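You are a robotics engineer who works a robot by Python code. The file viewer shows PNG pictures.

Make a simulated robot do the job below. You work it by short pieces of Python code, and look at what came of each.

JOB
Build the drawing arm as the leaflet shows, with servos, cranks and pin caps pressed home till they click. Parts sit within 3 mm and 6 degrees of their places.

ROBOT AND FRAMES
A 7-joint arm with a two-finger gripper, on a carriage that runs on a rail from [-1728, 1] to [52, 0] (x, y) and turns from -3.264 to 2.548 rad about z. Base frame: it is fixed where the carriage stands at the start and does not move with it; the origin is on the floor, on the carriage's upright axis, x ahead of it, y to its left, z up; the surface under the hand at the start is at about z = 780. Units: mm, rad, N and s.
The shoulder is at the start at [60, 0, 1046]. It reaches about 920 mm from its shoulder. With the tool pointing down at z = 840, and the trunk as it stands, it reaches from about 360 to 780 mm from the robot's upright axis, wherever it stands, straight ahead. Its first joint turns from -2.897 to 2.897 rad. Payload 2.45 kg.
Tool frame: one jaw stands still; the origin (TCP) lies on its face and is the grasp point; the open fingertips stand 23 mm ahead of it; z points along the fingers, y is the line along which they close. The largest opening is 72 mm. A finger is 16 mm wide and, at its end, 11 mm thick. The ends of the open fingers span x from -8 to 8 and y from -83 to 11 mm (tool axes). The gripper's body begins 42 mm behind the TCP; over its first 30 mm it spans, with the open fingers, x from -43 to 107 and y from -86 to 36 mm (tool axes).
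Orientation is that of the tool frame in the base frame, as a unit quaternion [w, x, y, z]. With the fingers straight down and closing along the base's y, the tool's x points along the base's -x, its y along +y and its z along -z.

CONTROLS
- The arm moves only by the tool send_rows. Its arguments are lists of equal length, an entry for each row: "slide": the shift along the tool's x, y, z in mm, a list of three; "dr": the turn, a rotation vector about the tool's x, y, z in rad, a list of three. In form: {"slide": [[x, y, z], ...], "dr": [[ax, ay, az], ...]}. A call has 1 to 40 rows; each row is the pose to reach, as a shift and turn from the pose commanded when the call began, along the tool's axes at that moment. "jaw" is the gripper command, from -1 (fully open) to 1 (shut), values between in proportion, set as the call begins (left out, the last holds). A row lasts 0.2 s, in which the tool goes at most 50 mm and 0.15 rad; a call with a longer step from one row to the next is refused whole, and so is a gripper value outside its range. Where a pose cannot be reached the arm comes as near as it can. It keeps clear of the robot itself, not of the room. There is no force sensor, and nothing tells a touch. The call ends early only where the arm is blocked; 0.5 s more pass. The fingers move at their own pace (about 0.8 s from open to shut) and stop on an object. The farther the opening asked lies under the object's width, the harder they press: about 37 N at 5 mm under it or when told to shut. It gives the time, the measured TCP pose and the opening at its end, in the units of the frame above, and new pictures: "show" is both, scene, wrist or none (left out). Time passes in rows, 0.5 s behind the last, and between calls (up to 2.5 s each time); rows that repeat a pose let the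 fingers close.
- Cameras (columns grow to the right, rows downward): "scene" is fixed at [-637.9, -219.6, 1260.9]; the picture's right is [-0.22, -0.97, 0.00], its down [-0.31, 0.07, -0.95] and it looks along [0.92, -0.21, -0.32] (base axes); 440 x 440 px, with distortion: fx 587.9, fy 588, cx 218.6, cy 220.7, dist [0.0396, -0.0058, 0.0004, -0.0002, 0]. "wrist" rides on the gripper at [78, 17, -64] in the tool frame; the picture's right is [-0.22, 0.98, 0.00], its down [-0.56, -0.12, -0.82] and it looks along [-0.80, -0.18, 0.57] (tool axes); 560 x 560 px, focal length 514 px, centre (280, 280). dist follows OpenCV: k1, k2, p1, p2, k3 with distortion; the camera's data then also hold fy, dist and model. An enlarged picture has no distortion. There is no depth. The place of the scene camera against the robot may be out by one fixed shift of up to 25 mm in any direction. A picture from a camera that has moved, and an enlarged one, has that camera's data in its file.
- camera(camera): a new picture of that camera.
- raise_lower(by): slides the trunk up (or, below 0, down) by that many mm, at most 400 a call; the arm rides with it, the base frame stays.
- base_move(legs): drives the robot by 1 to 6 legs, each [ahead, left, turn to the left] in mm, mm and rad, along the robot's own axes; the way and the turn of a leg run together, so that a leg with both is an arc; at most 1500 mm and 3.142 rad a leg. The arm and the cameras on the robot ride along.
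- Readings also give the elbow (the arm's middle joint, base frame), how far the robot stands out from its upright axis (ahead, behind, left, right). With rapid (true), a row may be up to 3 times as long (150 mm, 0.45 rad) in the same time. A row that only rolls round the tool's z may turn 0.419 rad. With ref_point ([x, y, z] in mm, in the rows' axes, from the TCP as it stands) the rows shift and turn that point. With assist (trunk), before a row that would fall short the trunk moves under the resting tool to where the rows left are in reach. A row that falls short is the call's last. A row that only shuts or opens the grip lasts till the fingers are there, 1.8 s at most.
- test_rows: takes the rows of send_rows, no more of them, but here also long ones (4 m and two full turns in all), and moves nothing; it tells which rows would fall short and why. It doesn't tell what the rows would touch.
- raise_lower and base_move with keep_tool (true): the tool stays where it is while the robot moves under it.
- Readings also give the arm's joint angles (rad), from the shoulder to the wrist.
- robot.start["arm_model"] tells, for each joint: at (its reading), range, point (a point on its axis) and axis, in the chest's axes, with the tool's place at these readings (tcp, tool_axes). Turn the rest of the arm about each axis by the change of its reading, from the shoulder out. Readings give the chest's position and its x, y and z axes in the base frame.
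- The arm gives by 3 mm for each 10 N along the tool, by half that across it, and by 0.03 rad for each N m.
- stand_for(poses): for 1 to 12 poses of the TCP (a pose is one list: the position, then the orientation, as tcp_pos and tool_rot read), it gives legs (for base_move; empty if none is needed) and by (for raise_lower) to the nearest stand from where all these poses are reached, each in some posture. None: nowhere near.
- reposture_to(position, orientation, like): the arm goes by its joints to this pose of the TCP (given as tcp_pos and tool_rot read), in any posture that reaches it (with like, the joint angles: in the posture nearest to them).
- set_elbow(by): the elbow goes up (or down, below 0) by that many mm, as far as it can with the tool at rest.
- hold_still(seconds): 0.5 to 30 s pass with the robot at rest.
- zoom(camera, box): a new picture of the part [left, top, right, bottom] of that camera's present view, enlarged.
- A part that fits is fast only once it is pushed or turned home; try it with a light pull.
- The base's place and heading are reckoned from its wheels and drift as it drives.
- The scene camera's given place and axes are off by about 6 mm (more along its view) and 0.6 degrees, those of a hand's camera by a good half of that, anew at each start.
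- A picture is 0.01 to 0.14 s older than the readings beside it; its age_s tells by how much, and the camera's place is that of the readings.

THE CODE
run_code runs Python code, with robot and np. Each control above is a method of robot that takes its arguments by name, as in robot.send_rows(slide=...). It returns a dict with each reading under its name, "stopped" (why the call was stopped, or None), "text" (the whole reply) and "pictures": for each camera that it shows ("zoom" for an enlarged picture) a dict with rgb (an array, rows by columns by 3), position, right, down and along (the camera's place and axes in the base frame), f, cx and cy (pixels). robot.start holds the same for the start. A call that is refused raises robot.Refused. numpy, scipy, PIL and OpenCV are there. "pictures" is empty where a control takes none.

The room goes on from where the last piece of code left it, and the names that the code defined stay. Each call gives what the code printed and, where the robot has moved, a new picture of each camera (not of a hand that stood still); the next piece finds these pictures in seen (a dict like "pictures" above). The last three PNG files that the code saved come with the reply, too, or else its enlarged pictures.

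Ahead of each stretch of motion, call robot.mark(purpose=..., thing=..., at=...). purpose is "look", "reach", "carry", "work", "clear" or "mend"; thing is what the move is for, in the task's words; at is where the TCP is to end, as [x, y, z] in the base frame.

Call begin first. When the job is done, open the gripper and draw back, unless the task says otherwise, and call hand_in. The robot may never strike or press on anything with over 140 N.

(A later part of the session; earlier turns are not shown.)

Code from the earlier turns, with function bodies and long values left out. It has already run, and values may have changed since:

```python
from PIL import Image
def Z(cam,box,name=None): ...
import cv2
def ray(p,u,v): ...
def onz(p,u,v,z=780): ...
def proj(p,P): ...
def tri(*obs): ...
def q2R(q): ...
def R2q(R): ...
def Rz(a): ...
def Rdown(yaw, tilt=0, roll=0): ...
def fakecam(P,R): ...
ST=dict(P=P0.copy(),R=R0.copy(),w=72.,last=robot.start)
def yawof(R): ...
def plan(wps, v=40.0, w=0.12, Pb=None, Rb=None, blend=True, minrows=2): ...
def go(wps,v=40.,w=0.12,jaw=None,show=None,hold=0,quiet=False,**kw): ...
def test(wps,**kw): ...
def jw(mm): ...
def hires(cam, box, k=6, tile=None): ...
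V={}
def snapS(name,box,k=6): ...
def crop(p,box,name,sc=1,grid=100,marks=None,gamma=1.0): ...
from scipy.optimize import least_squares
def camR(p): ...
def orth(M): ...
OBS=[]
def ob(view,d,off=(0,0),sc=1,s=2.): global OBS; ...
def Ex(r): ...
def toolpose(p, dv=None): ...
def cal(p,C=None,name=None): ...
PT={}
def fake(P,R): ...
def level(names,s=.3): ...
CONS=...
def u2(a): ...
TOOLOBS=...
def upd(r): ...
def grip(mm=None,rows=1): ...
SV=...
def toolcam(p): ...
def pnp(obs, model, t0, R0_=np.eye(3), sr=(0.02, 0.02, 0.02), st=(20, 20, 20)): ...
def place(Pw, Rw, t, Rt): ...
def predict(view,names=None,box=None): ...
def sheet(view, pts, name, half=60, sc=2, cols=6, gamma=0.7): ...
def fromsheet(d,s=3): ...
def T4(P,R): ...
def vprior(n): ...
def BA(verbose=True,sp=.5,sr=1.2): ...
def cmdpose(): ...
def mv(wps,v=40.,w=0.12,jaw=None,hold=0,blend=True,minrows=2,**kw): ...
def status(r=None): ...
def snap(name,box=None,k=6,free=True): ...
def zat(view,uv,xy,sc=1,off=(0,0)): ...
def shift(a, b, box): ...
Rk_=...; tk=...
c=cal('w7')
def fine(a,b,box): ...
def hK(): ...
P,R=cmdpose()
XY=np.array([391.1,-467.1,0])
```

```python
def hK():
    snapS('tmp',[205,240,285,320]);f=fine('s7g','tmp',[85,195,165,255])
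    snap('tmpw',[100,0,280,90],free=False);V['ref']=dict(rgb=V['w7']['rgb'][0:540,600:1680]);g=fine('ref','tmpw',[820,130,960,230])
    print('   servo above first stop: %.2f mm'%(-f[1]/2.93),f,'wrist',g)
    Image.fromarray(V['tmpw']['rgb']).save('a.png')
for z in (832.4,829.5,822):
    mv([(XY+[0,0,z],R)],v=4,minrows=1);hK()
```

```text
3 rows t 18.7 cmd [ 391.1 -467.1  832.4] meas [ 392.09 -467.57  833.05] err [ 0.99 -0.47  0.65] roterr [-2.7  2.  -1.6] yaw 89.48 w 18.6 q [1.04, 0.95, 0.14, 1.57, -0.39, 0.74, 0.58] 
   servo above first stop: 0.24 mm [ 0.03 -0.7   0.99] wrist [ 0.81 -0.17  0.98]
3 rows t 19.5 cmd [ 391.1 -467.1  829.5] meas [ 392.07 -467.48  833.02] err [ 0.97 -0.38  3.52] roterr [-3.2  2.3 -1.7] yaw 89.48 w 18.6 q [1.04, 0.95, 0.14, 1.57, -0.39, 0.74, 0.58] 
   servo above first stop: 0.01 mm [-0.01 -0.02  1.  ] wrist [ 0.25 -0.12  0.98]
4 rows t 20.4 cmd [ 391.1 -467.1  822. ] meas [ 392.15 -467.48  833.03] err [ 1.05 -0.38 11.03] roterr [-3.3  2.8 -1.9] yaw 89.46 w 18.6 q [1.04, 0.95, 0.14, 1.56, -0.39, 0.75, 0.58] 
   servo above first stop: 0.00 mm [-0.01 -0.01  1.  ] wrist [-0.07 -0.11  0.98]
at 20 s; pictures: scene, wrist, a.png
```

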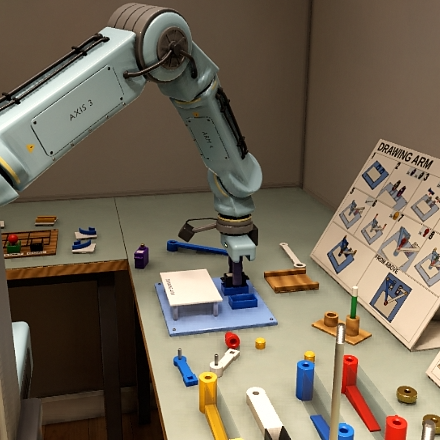

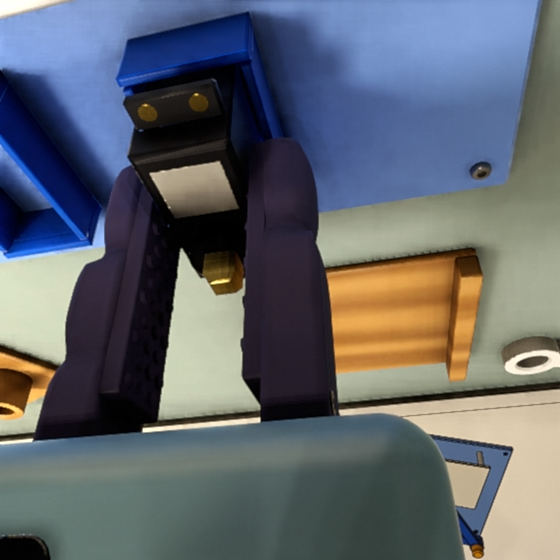

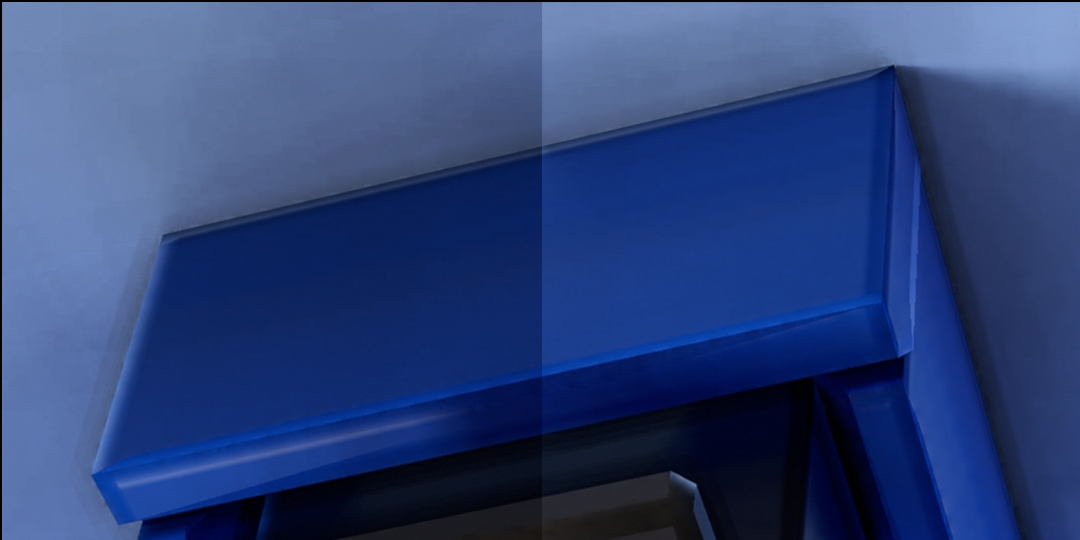

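```python
mv([(XY+[0,0,835.1],R)],v=5,hold=1);hK()
```

```text
6 rows t 21.7 cmd [ 391.1 -467.1  835.1] meas [ 392.04 -467.55  833.02] err [ 0.94 -0.45 -2.08] roterr [-2.1  2.  -1.5] yaw 89.49 w 18.6 q [1.04, 0.95, 0.14, 1.57, -0.39, 0.74, 0.58] 
   servo above first stop: 0.03 mm [ 0.2  -0.08  1.  ] wrist [ 0.46 -0.58  0.98]
at 22 s; pictures: scene, wrist, a.png
```

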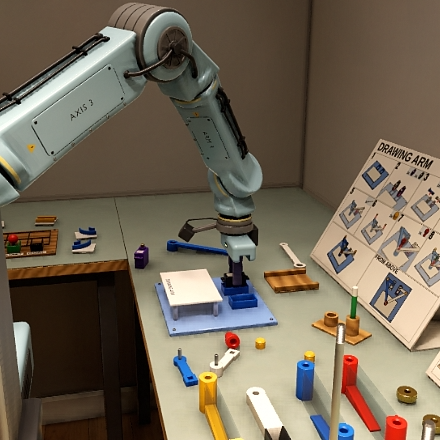

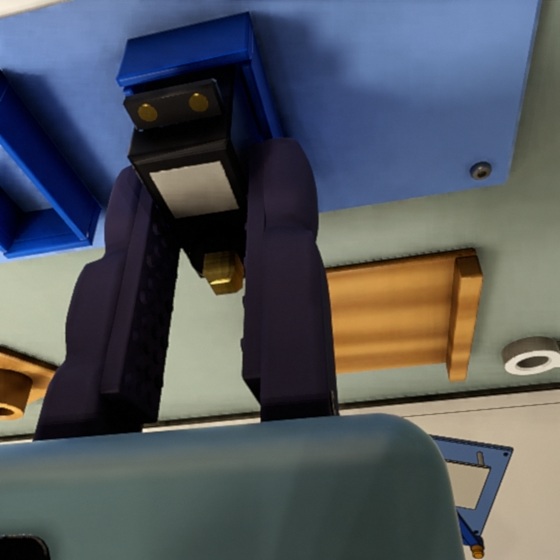

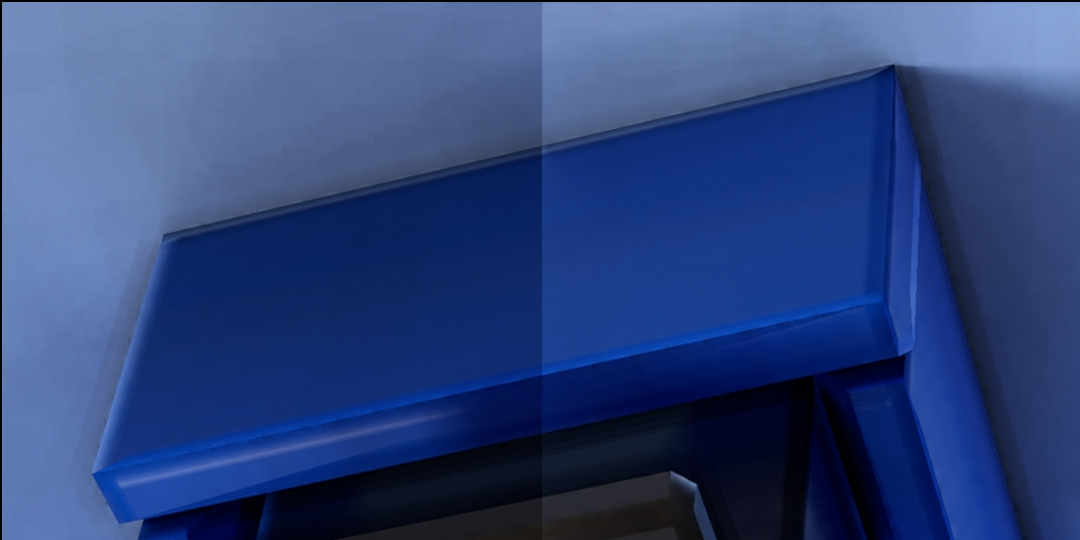

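```python
crop(V['s1'],[50,640,400,860],'a.png',sc=4,gamma=.6);crop(V['s1'],[290,1180,760,1560],'b.png',sc=3,gamma=.75);crop(V['s1'],[260,640,700,790],'c.png',sc=3.5,gamma=.6)
```

```text
a.png offset (50, 640) scale 4
b.png offset (290, 1180) scale 3
c.png offset (260, 640) scale 3.5
at 22 s; pictures: a.png, b.png, c.png
```

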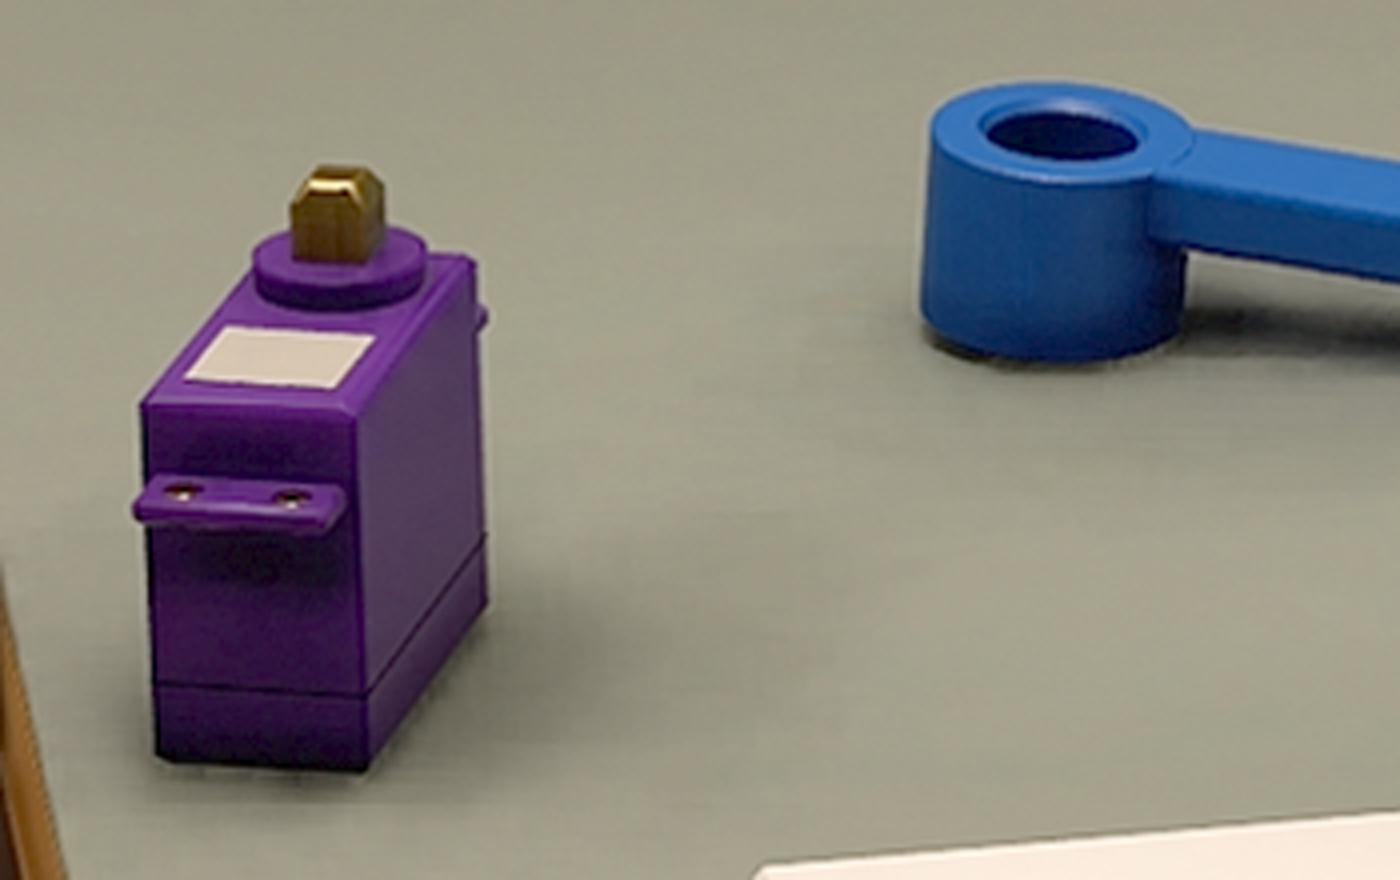

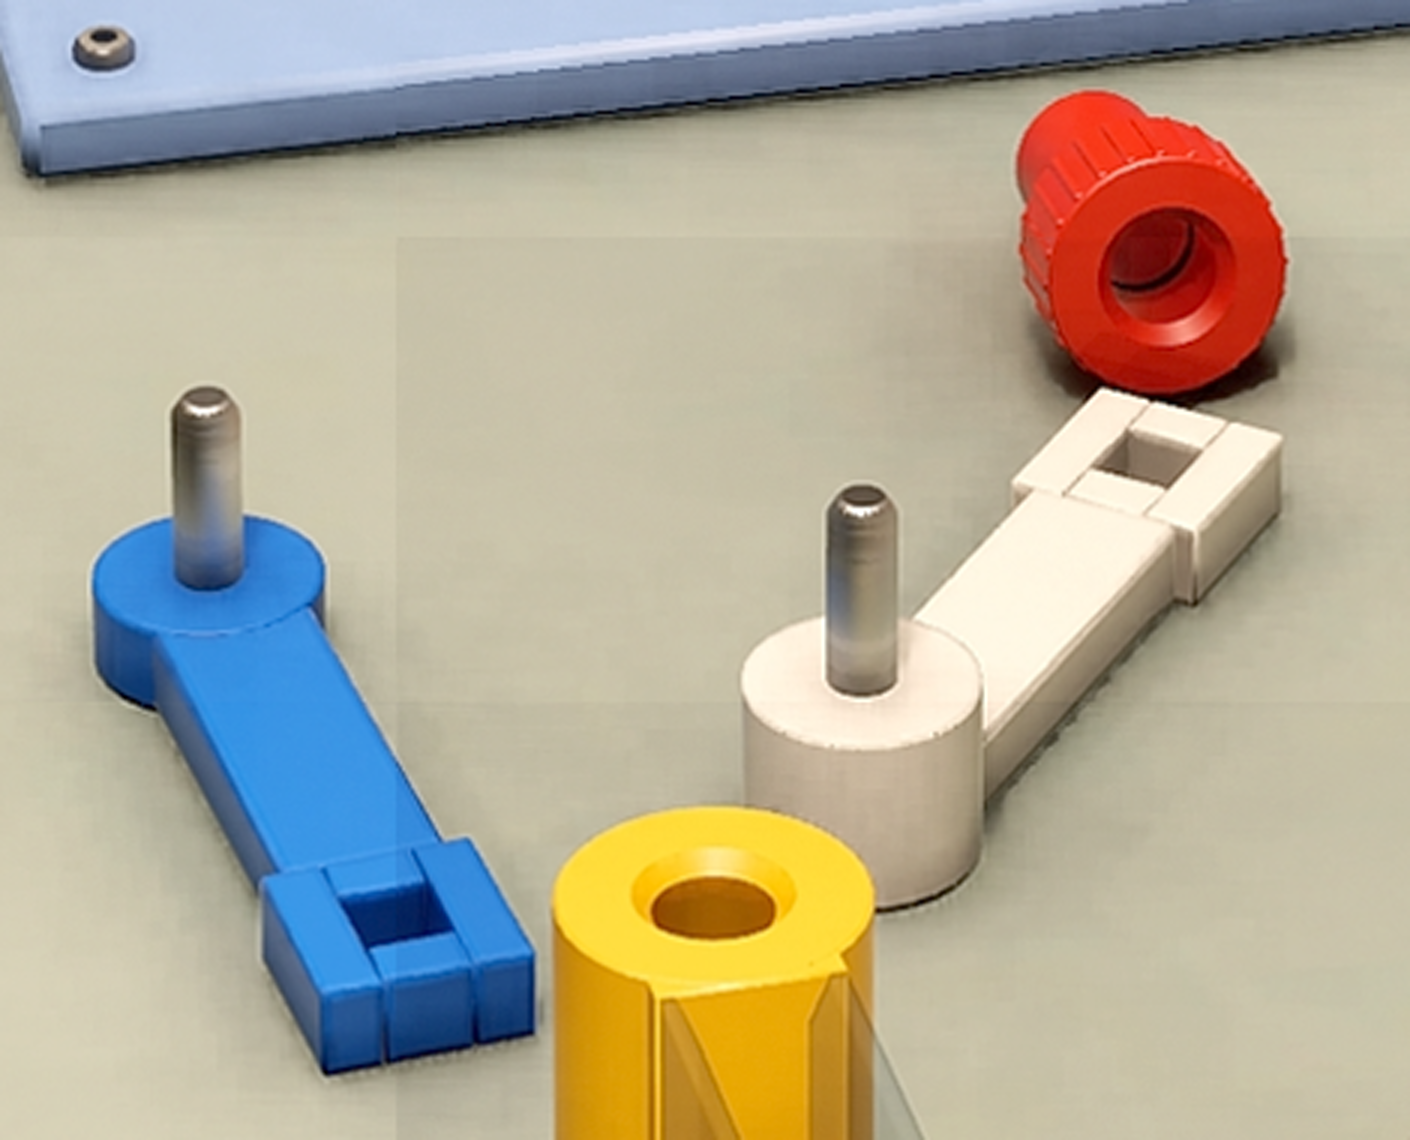

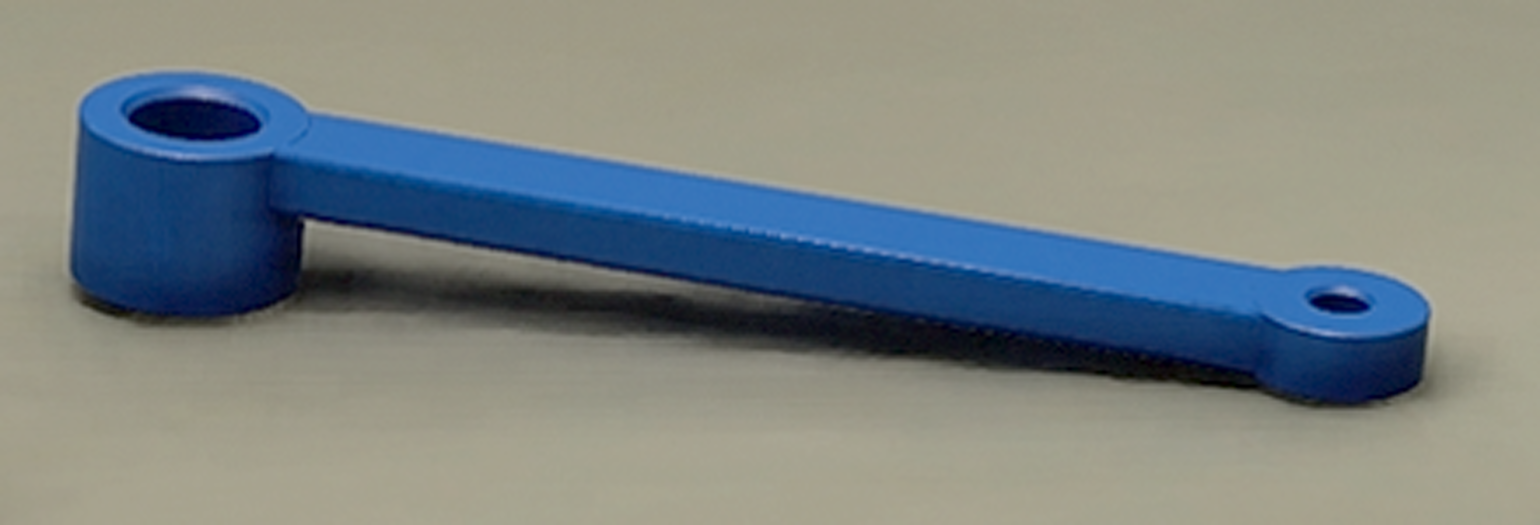

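```python
def flat(obs,model,x0,z,Rf=Rdown,verbose=True):
    # pose (x,y,yaw) of a thing standing at height z; obs: (cam,{name:(u,v)},scale,offset)
    def res(x):
        o=[]
        for cam,d,sc,off in obs: o.append((proj(cam,np.array([model[k] for k in d])@Rf(x[2]).T+[x[0],x[1],z])-(np.array(list(d.values()))/sc+off)).ravel())
        return np.concatenate(o)
    s=least_squares(res,x0,loss='soft_l1',f_scale=2)
    if verbose: print('pose',s.x,'res',s.fun.round(1))
    return s.x
pobs=dict(kl1=(185,378),kl2=(227,326),kl3=(375,335),kl4=(335,388),kshaft=(339,173),kd1=(183,490),kd2=(292,496),kb1=(157,756),kb2=(368,769),kb3=(488,603))
pp=flat([(cal('s1'),pobs,4,(50,640))],SV,[575,-310,165],781.19)
ob('s1',{'p'+k[1:]:v for k,v in pobs.items()},(50,640),4,.8)
Rpp=Rdown(pp[2]);Ppg=np.array([pp[0],pp[1],825.5])+11.3*Rpp[:,1];print(Ppg)
P,R=cmdpose()
wp=[(P+[2,0,6],R),(P+[6,4,42],R),((P+Ppg)/2*[1,1,0]+[0,0,895],Rdown((90+pp[2])/2)),(Ppg+[-12,-8,52],Rpp),(Ppg+[0,0,38],Rpp)]
test(wp,Pb=P,Rb=R)
```

```text
pose [ 572.96 -307.3   158.04] res [-0.3 -0.3 -0.4  0.   0.2  0.1  0.1 -0.4 -0.4 -0.2  0.2  0.3  0.2  0.6 -0.6 -0.4  0.5 -0.   0.6  0.3]
[ 577.18 -296.82  825.5 ]
14 every row is in reach
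at 22 s; pictures: scene, wrist
```

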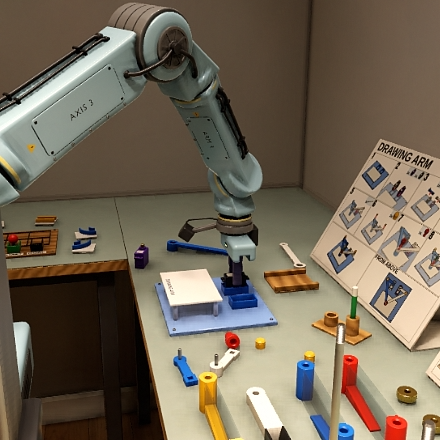

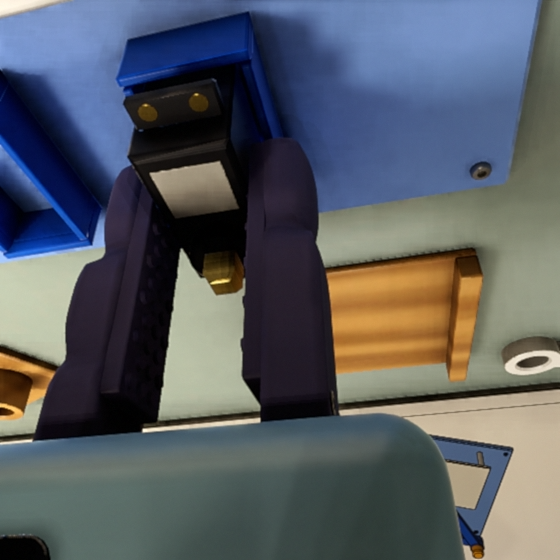

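```python
def release(mm,d=(0,0,0)):
    P,R=cmdpose();sl=(R.T@np.array(d,float)).tolist()
    r=upd(robot.send_rows(slide=[sl,sl],dr=[[0,0,0]]*2,jaw=jw(mm)));ST['C']=ST['C']@T4(sl,np.eye(3));status(r);return r
robot.mark(purpose='clear',thing='black servo',at=(P+[0,0,40]).tolist())
release(40,(0.8,0,-1.2))
robot.mark(purpose='reach',thing='purple servo',at=Ppg.tolist())
mv(wp,v=35)
p=snap('w9');g=snapS('s9g',[115,200,275,320])
crop(p,[0,0,3360,2640],'a.png',sc=.5,gamma=.7);crop(g,[0,0,960,720],'b.png',sc=1.6,gamma=.7)
```

```text
t 22.5 cmd [ 391.9 -467.1  833.9] meas [ 392.72 -466.73  833.93] err [0.82 0.37 0.03] roterr [-1.1  1.4  0.2] yaw 89.58 w 39.6 q [1.04, 0.95, 0.14, 1.57, -0.38, 0.74, 0.58] 
14 rows t 25.8 cmd [ 577.18 -296.82  863.5 ] meas [ 576.95 -296.4   862.95] err [-0.23  0.42 -0.55] roterr [-1.2  2.7 -2.4] yaw 157.91 w 39.6 q [0.74, 0.97, 0.38, 1.46, -0.7, 0.93, -0.06] 
a.png offset (0, 0) scale 0.5
b.png offset (0, 0) scale 1.6
at 26 s; pictures: scene, wrist, a.png, b.png
```

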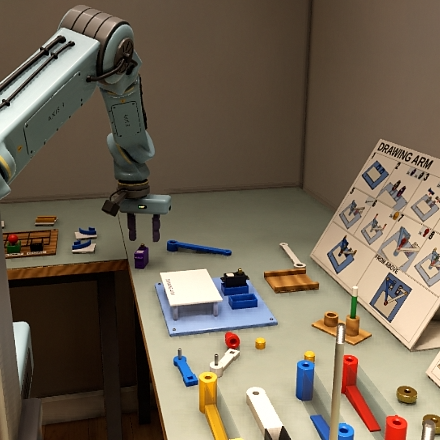

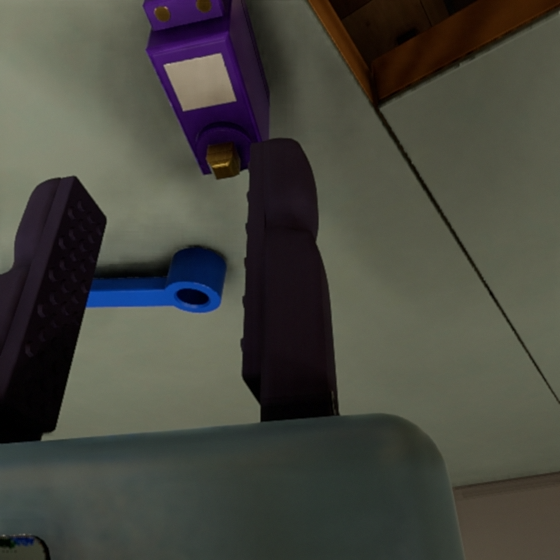

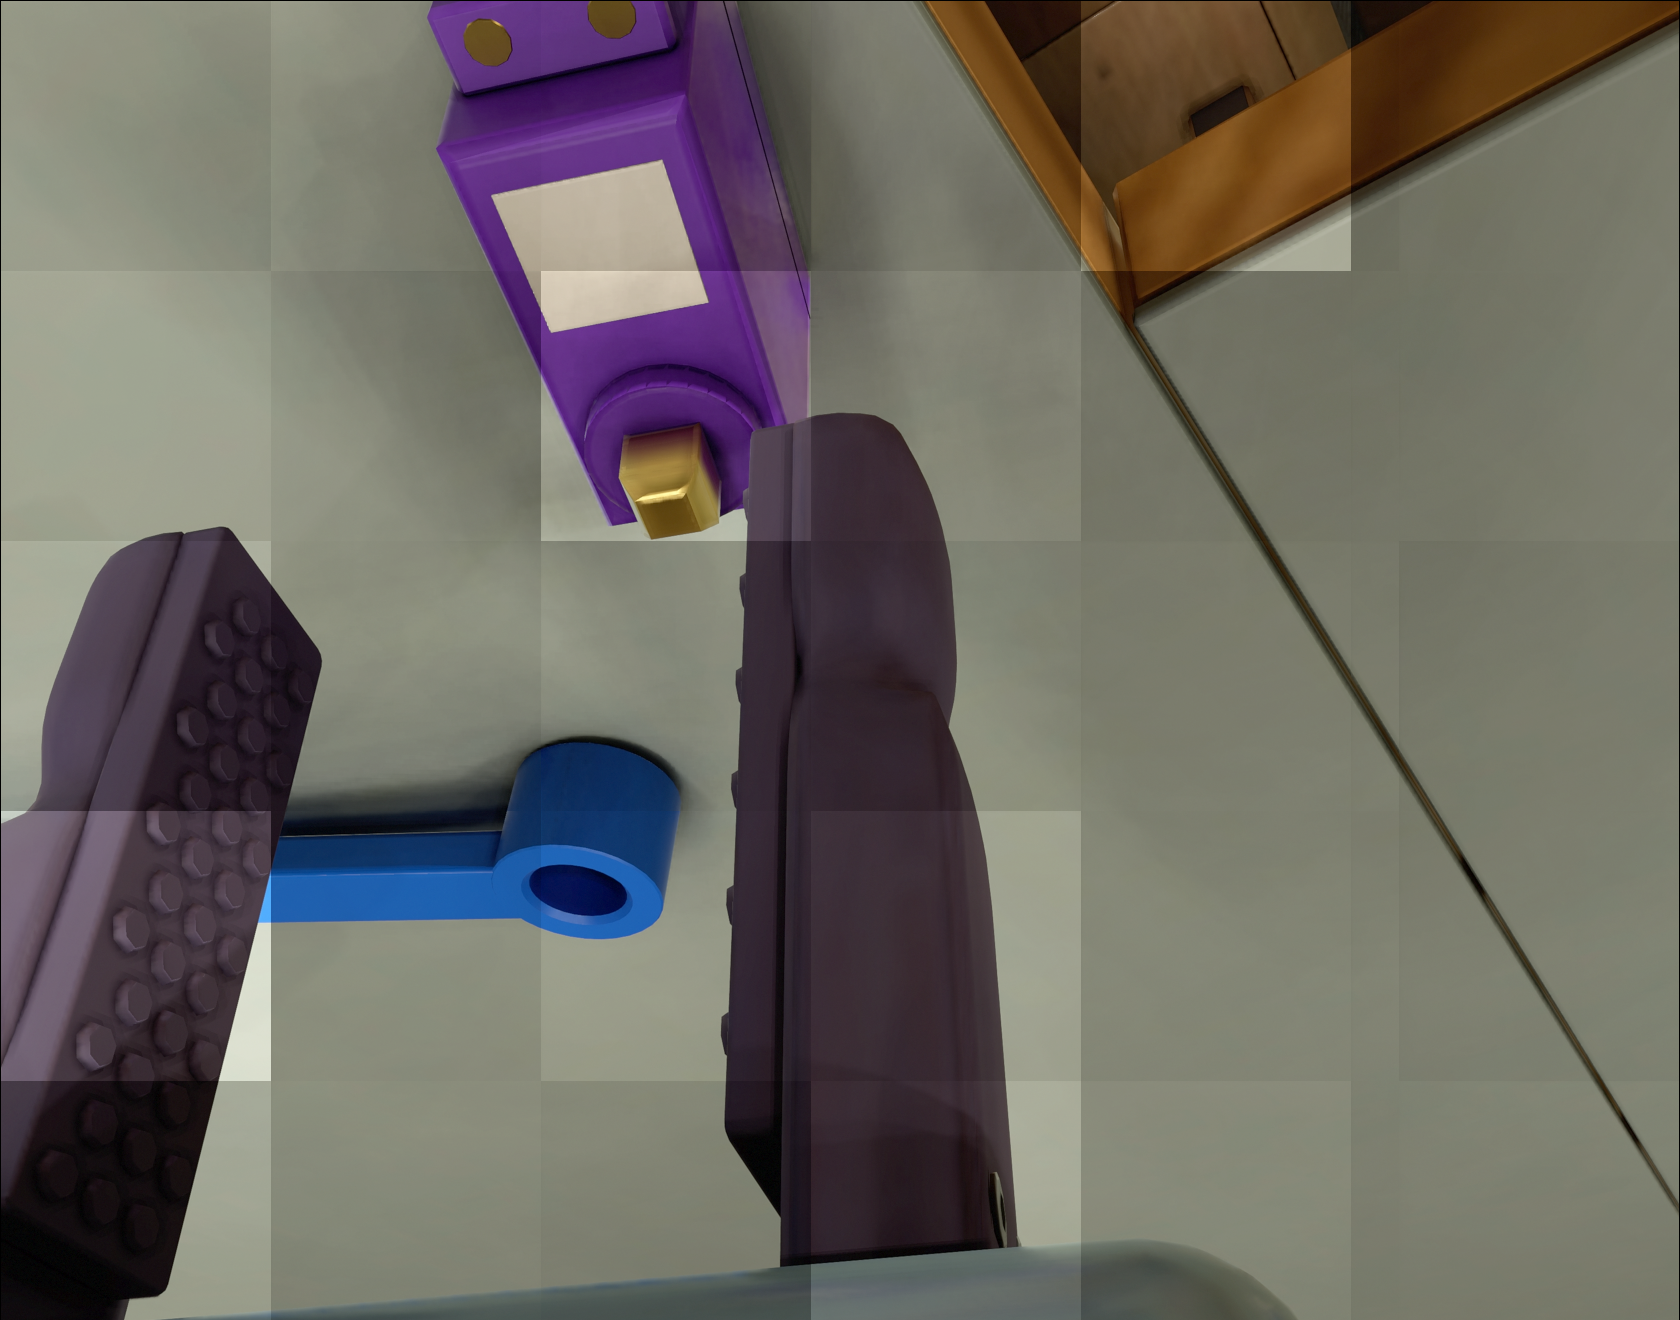

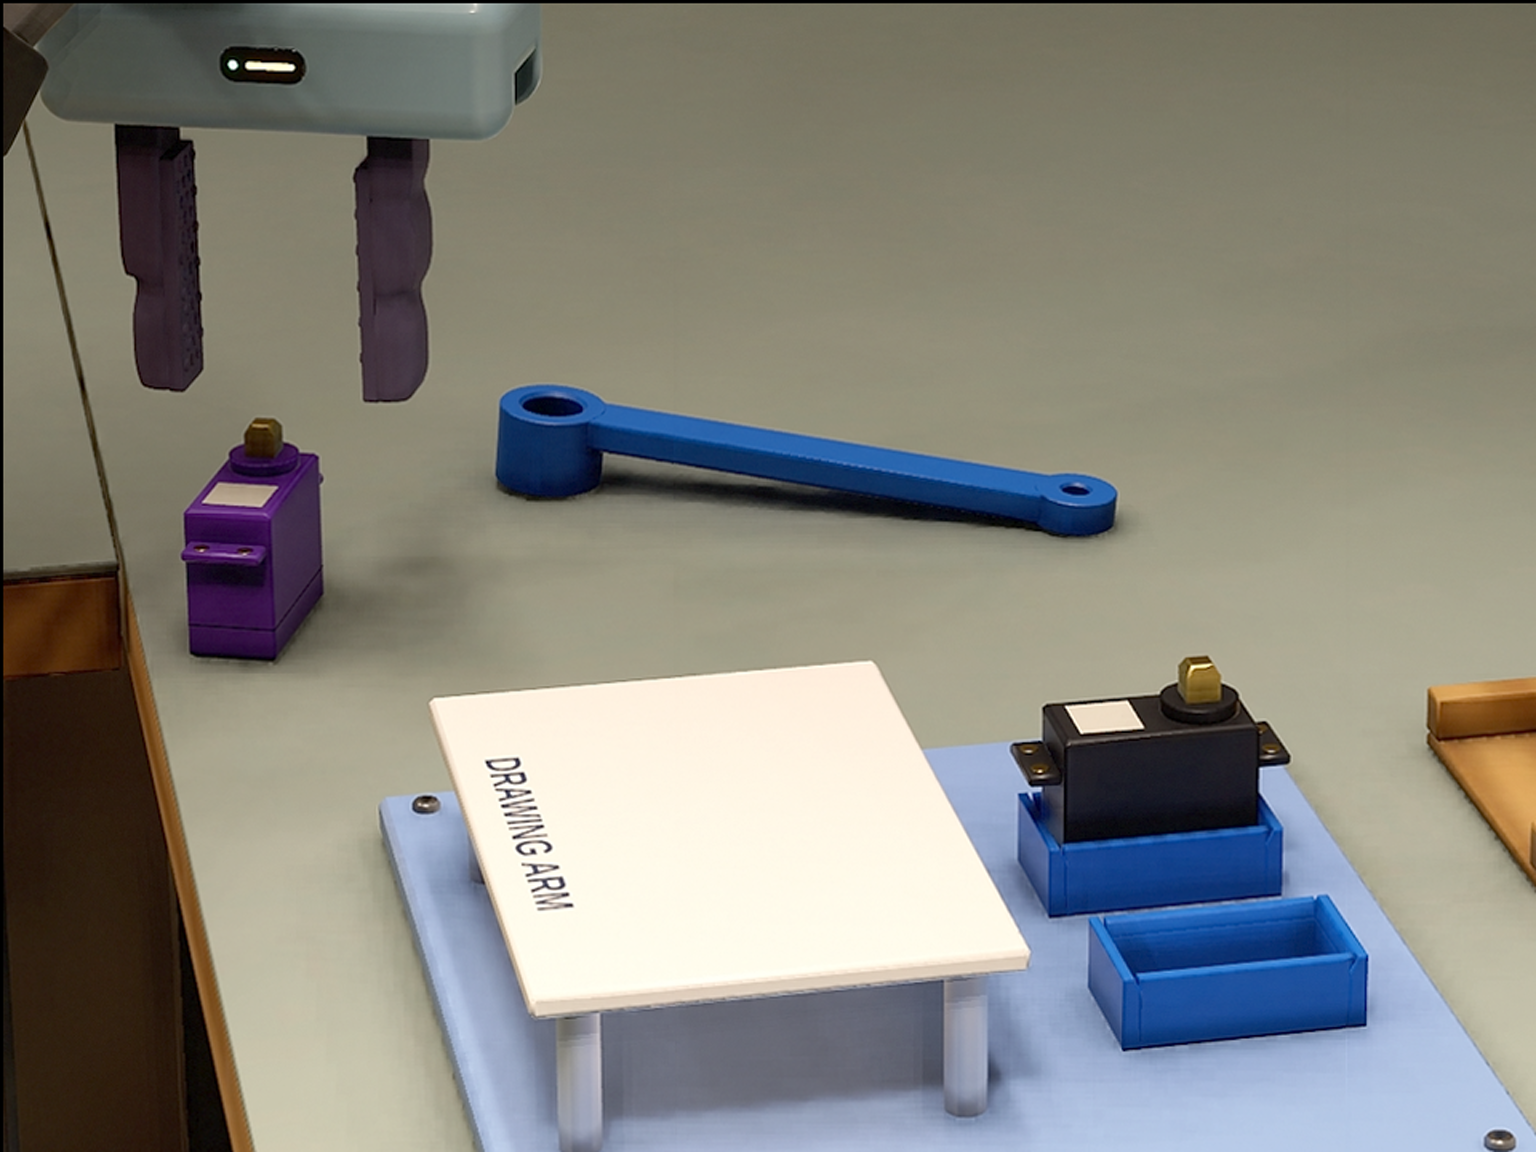

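```python
w9=dict(kl1=(662,159.5),kl2=(708.5,302),kl3=(551.5,332.5),kl4=(491,195),kshaft=(670,518),kd1=(612,15),kd2=(488,42))
ob('w9',{'p'+k[1:]:v for k,v in w9.items()},(0,0),.5,3)
ob('w9',dict(bboss=(577,892)),(0,0),.5,4);ob('s1',dict(bboss=(1062,132)),(50,640),4,.8)
OBS=[o for o in OBS if not(o[0]=='w0' and o[1]=='pshaft')]
TOOLOBS+=[('s9g','w9',(8,.3,23),183/1.6,391/1.6,2),('s9g','w9',(8,-39.9,23),362/1.6,401/1.6,2)]
CONS.append(lambda X:np.array([(X['pl%d'%i][2]-X['kl%d'%i][2])/.2 for i in(1,2,3,4)]))
BA()
t9,R9=pnp([(toolcam('w9'),w9,.5,(0,0))],SV,np.array([0,-11,82.]),sr=(.003,.003,.03))
c=cal('w9');print(c['P']+c['R']@t9,yawof(c['R']@R9),PT['bboss'],PT['pl1'])
print(flat([(cal('s1'),pobs,4,(50,640)),(cal('w9'),w9,.5,(0,0))],SV,[575,-310,165],PT['kb1'][2]))
```

```text
cost 36.7 n 205 scene [10.22 16.7   8.24 15.45  1.2  -3.53] wrist [0.36 4.6  0.59 3.02 8.73 3.28] sd [0.29 0.35 0.38 1.15 1.21 1.33]
w0 [ 0.1   0.11  0.15 -0.32  0.07  0.  ] vs cmd [0.25 0.27 0.53]
w1 [-0.01 -0.07 -0.18  0.04 -0.06  0.08] vs cmd [1.11 0.77 0.14]
w2 [-0.19  0.18  0.15  0.07  0.06 -0.85] vs cmd [0.25 0.32 0.31]
w3 [-0.07  0.03  0.01 -0.18 -0.17 -0.22] vs cmd [ 0.32  0.08 -0.79]
w5 [-0.29 -0.34  0.42  0.2   0.4   0.24] vs cmd [ 0.17 -0.74  0.02]
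w6 [ 0.62 -0.41 -0.1  -0.19 -0.04 -0.06] vs cmd [ 0.24 -0.64  4.34]
w7 [ 0.58 -0.37 -0.06 -0.19 -0.02 -0.07] vs cmd [ 0.27 -0.61 11.89]
w8 [-0.7   0.67 -0.3   0.07  0.1   0.47] vs cmd [1.09 0.2  0.8 ]
w9 [-0.02  0.24 -0.07 -0.01 -0.23  0.09] vs cmd [ 0.33  0.72 -0.44]
t [ -0.99 -11.76  82.01] rot deg [-0.01 -0.03 -0.09] res [ 0.  1.  2. -1. -2. -0. -0.  2. -1. -0.  0. -2.  1.  1.]
[ 573.25 -307.67  781.08] 158.03163769737634 [ 650.87 -387.35  800.32] [ 560.89 -295.05  816.2 ]
pose [ 573.3  -307.55  158.13] res [-0.2 -0.3 -0.4  0.1  0.3  0.1  0.3 -0.4 -0.4 -0.2  0.4  0.3  0.4  0.6 -0.4 -0.3  0.7 -0.1  0.6  0.3  0.1  0.2  2.2 -1.1 -1.3 -0.2 -0.6  2.2 -0.8
  0.4  0.2 -2.5  0.8  0.8]
[ 573.3  -307.55  158.13]
at 26 s; pictures: none, as the robot has not moved
```

```python
P,R=cmdpose()
Pg=P+R@np.array([-1.0,-0.6,38.0])
robot.mark(purpose='reach',thing='purple servo',at=Pg.tolist())
mv([(Pg,R)],v=15)
grip()
p=snap('w10',[90,0,280,320],free=False)
crop(p,[0,0,1140,1920],'a.png',sc=.75,gamma=.7)
```

```text
5 rows t 27.0 cmd [ 577.89 -297.75  825.5 ] meas [ 577.09 -298.89  824.36] err [-0.8  -1.14 -1.14] roterr [-1.7  2.5 -3.1] yaw 157.87 w 39.6 q [0.75, 1.04, 0.39, 1.45, -0.74, 0.87, -0.0] 
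t 27.8 cmd [ 577.89 -297.75  825.5 ] meas [ 577.08 -298.89  824.36] err [-0.8  -1.14 -1.14] roterr [-1.9  2.7 -3.2] yaw 157.86 w 18.8 q [0.75, 1.04, 0.39, 1.45, -0.74, 0.87, -0.0] 
a.png offset (0, 0) scale 0.75
at 28 s; pictures: scene, wrist, a.png
```

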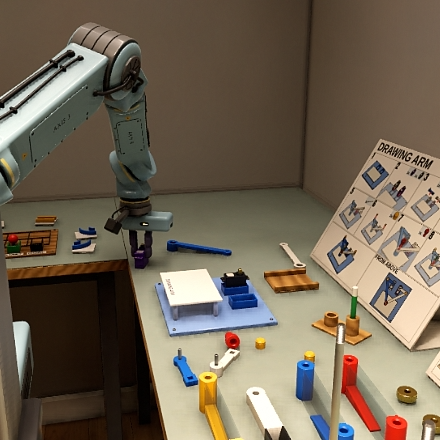

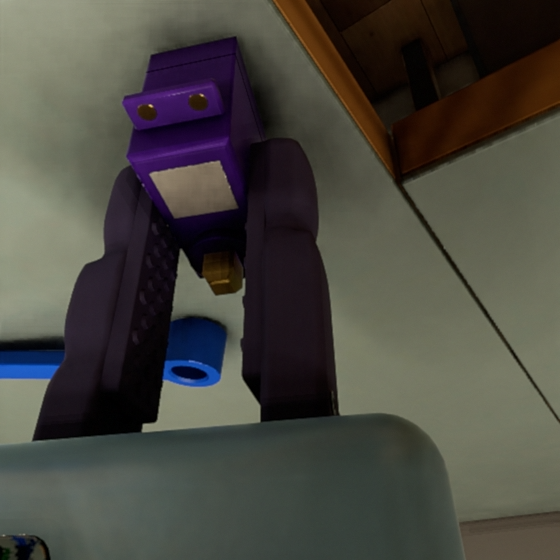

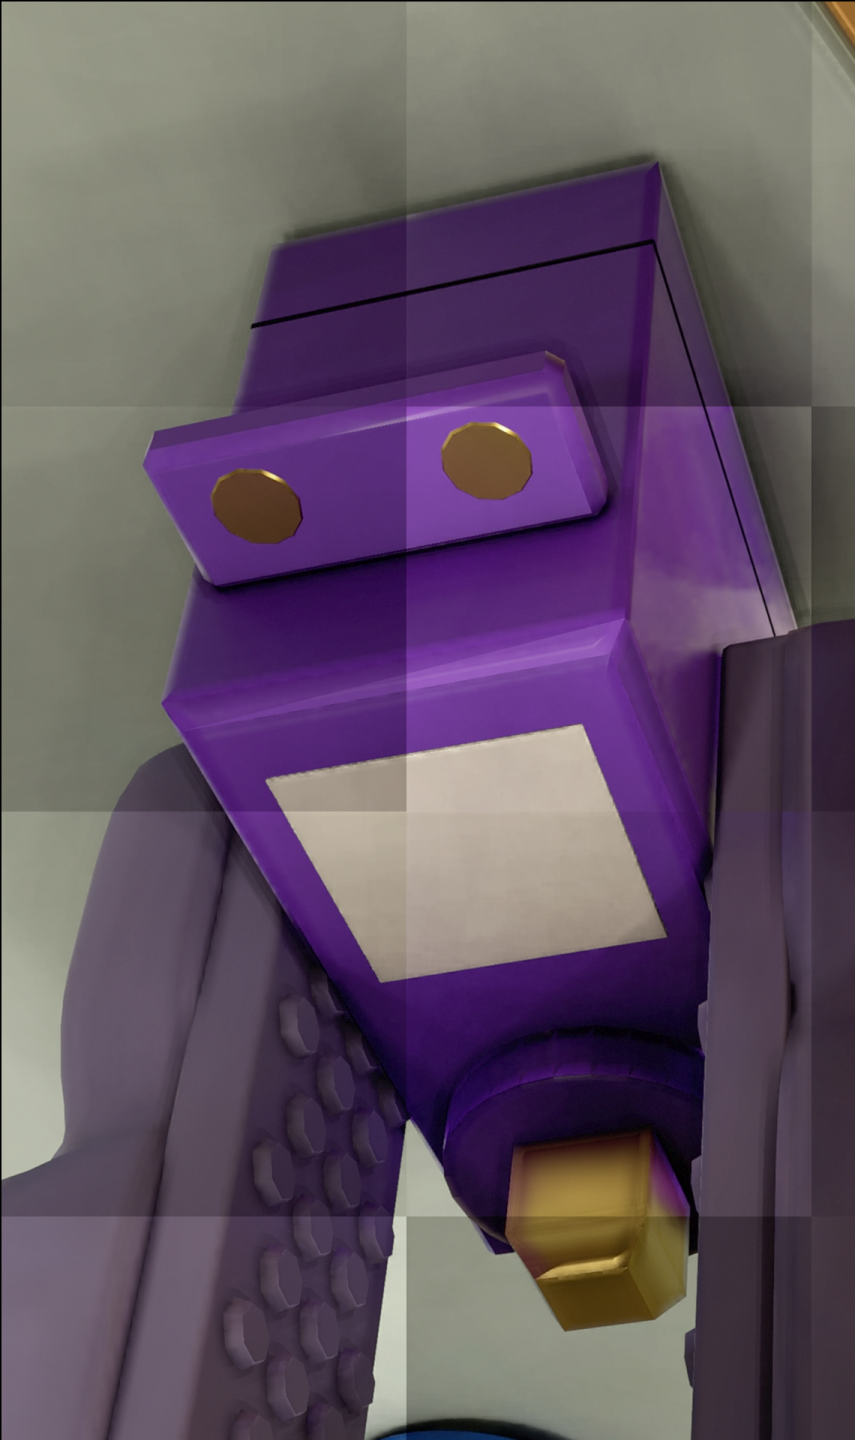

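```python
tp,Rp_=pnp([(toolcam('w10'),dict(kl1=(583,724),kl2=(666,937),kl3=(381,982),kl4=(266,778),kd1=(487,461),kd2=(257,506),kb1=(658,161),kshaft=(602,1300)),.75,(0,0))],SV,np.array([0,-10,43.]))
tk,Rk_=pnp([(toolcam('w4'),dict(kl1=(658.5,484),kl2=(715,625),kl3=(526,656),kl4=(448,521),kd1=(595,309),kd2=(442,339),kb1=(710,109),kshaft=(671,865)),.5,(0,0))],SV,np.array([0,-10,43.]))
SB=np.mean([PT[k] for k in('BtFL','BtFR','BtNL','BtNR')],0);SP=(PT['PtFL']+PT['PtNR'])/2;print(SB,SP)
Pp,Rp=place(SP+[0,-.2,5],Rdown(90.05),tp,Rp_);print(Pp,yawof(Rp))
robot.mark(purpose='carry',thing='purple servo',at=Pp.tolist())
P,R=cmdpose()
mv([(P+[-6,-4,40],R),([470,-372,905],Rdown(128)),([352,-452,895],Rdown(94)),(Pp+[1,1,16],Rp),(Pp,Rp)],v=35)
p=snap('w11',[0,0,560,300]);g=snapS('s11g',[205,250,285,330])
crop(p,[400,0,3360,1500],'a.png',sc=.55,gamma=.7);crop(g,[0,0,480,540],'b.png',sc=2.5,gamma=.7)
pr=predict('w11',['PtNL','BbNL','BbNR','BtNR','scrNR','scrFR']);sheet('w11',pr,'c.png',cols=5)
```

```text
t [-0.2  -9.54 44.37] rot deg [ 0.23  0.   -0.29] res [-2.  0.  4. -4.  1. -1. -1.  4.  0. -1.  2.  0. -0.  0. -4.  1.]
t [-0.48 -9.45 44.62] rot deg [-0.01  0.06 -0.51] res [-2.  0.  3. -3. -1. -3.  0.  2. -0. -1.  2.  1. -1. -0. -2.  3.]
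[ 381.58 -467.63  803.07] [ 321.63 -467.68  803.09]
[ 331.   -467.72  852.5 ] 89.76128051435325
14 rows t 31.0 cmd [ 331.   -467.72  852.5 ] meas [ 332.06 -467.3   851.62] err [ 1.06  0.42 -0.87] roterr [-4.5 -3.3 -2.6] yaw 89.61 w 18.8 q [1.14, 0.86, 0.14, 1.71, -0.36, 0.67, 0.51] 
a.png offset (400, 0) scale 0.55
b.png offset (0, 0) scale 2.5
Traceback (most recent call last):
  File "code38", line 11, in <module>
    pr=predict('w11',['PtNL','BbNL','BbNR','BtNR','scrNR','scrFR']);sheet('w11',pr,'c.png',cols=5)
  File "code22", line 5, in predict
    if (PT[k]-c['position'])@c['along']<20: continue
        ~~^^^
KeyError: 'PtNL'
at 31 s; pictures: scene, wrist, a.png, b.png
```

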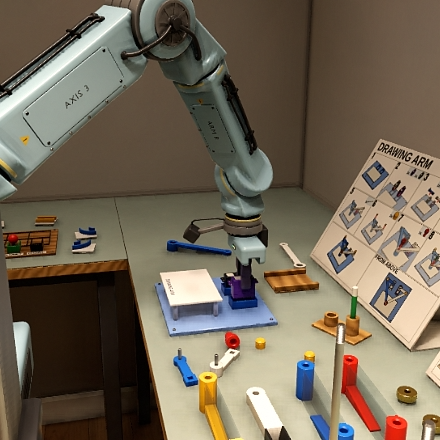

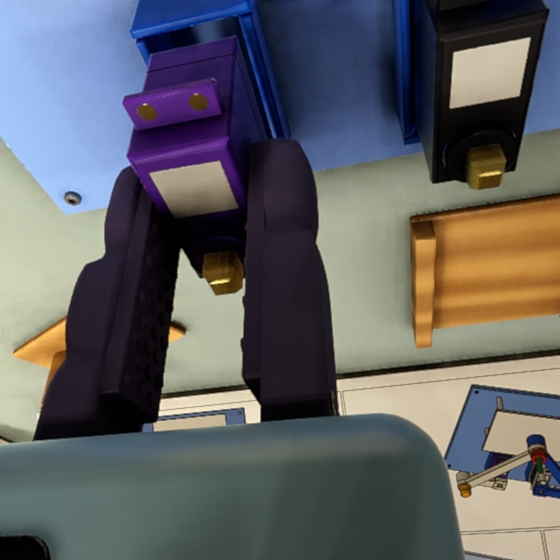

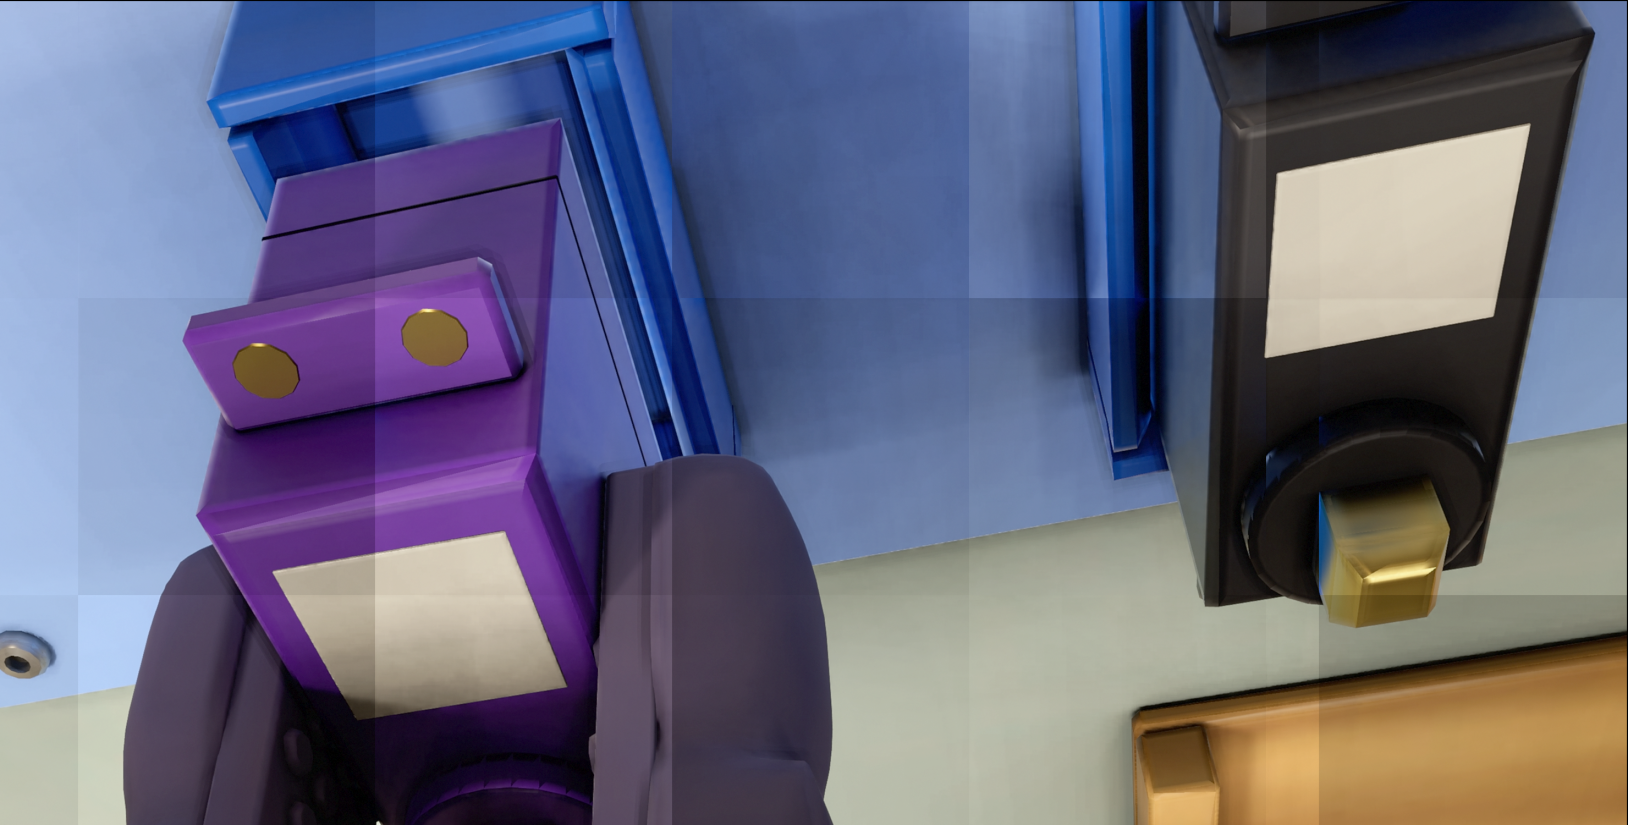

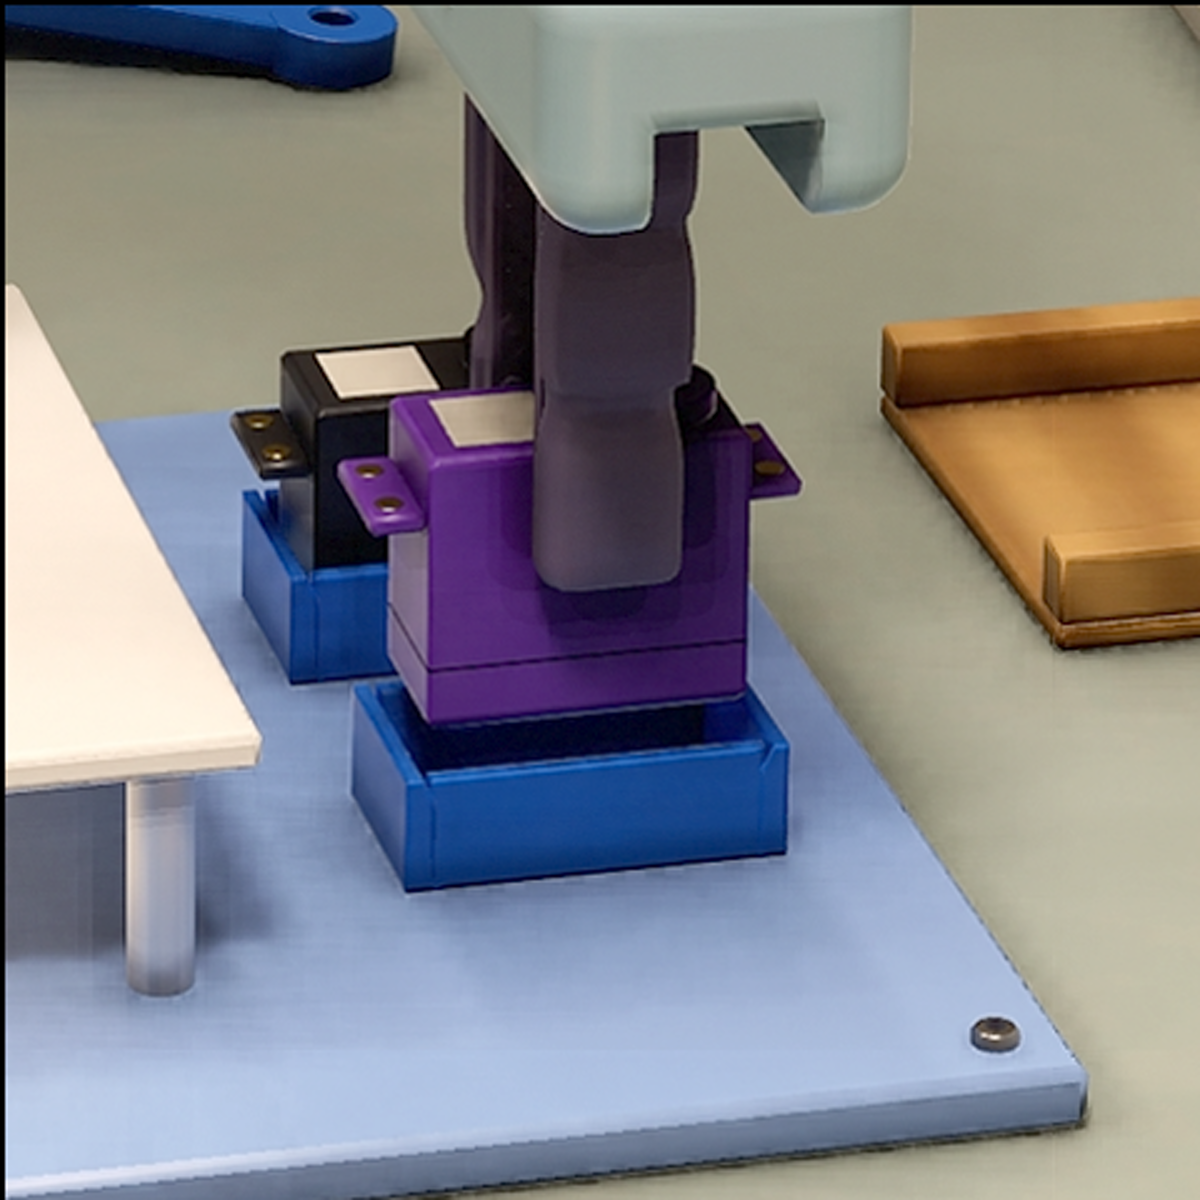

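```python
ob('w11',dict(PtNL=(207,101),scrNR=(17,663),BtNR=(1114,479),Kl1=(1530,123.5),Kl2=(1493,317),Kl3=(1265,358),Kl4=(1277,173),Kshaft=(1396,603)),(400,0),.55,3)
ob('s9g',dict(Kl1=(1065,706),Kl2=(1127,701),Kl3=(1144,728),Kl4=(1080,733),Kshaft=(1198,660)),(0,0),1.6,1)
for k,uv in dict(kb2=(428,725),kb3=(745,696),kd1=(369,470),kd2=(388,503)).items(): TOOLOBS.append(('s11g','w11',tuple(tp+Rp_@np.array(SV[k])),uv[0]/2.5,uv[1]/2.5,1.2))
BA()
c=cal('w11');SP=np.mean([PT[k] for k in('PtFL','PtFR','PtNL','PtNR')],0);print('servo',c['P']+c['R']@tp,yawof(c['R']@Rp_),'socket',SP,'shaft',PT['Kshaft'],PT['Kl1'],PT['Kl3'])
```

```text
cost 39.6 n 223 scene [10.15 16.61  8.13 15.49  1.17 -3.67] wrist [0.25 4.55 0.7  2.97 8.72 3.39] sd [0.26 0.34 0.35 1.1  1.19 1.28]
w0 [ 0.08  0.09  0.13 -0.24  0.15 -0.  ] vs cmd [0.22 0.25 0.52]
w1 [-0.01 -0.09 -0.23  0.01 -0.01 -0.05] vs cmd [1.1  0.75 0.09]
w11 [-0.24  0.23  0.51  0.1   0.26  0.37] vs cmd [ 0.97  0.71 -0.07]
w2 [-0.14  0.16  0.09  0.06  0.05 -0.88] vs cmd [0.31 0.3  0.26]
w3 [-0.05  0.02 -0.03 -0.19 -0.2  -0.24] vs cmd [ 0.35  0.07 -0.82]
w5 [-0.21 -0.39  0.34  0.13  0.3   0.17] vs cmd [ 0.24 -0.78 -0.07]
w6 [ 0.72 -0.44 -0.14 -0.21 -0.05 -0.07] vs cmd [ 0.34 -0.67  4.3 ]
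w7 [ 0.65 -0.44 -0.17 -0.2  -0.04 -0.07] vs cmd [ 0.34 -0.68 11.78]
w8 [-0.6   0.63 -0.35  0.04  0.1   0.45] vs cmd [1.18 0.16 0.74]
w9 [-0.07  0.23 -0.12 -0.01 -0.23  0.1 ] vs cmd [ 0.28  0.71 -0.48]
servo [ 322.21 -467.57  808.  ] 89.9109335441823 socket [ 321.81 -467.82  802.85] shaft [ 381.84 -477.65  834.85] [ 389.04 -451.83  823.93] [ 375.02 -464.72  823.93]
at 31 s; pictures: none, as the robot has not moved
```

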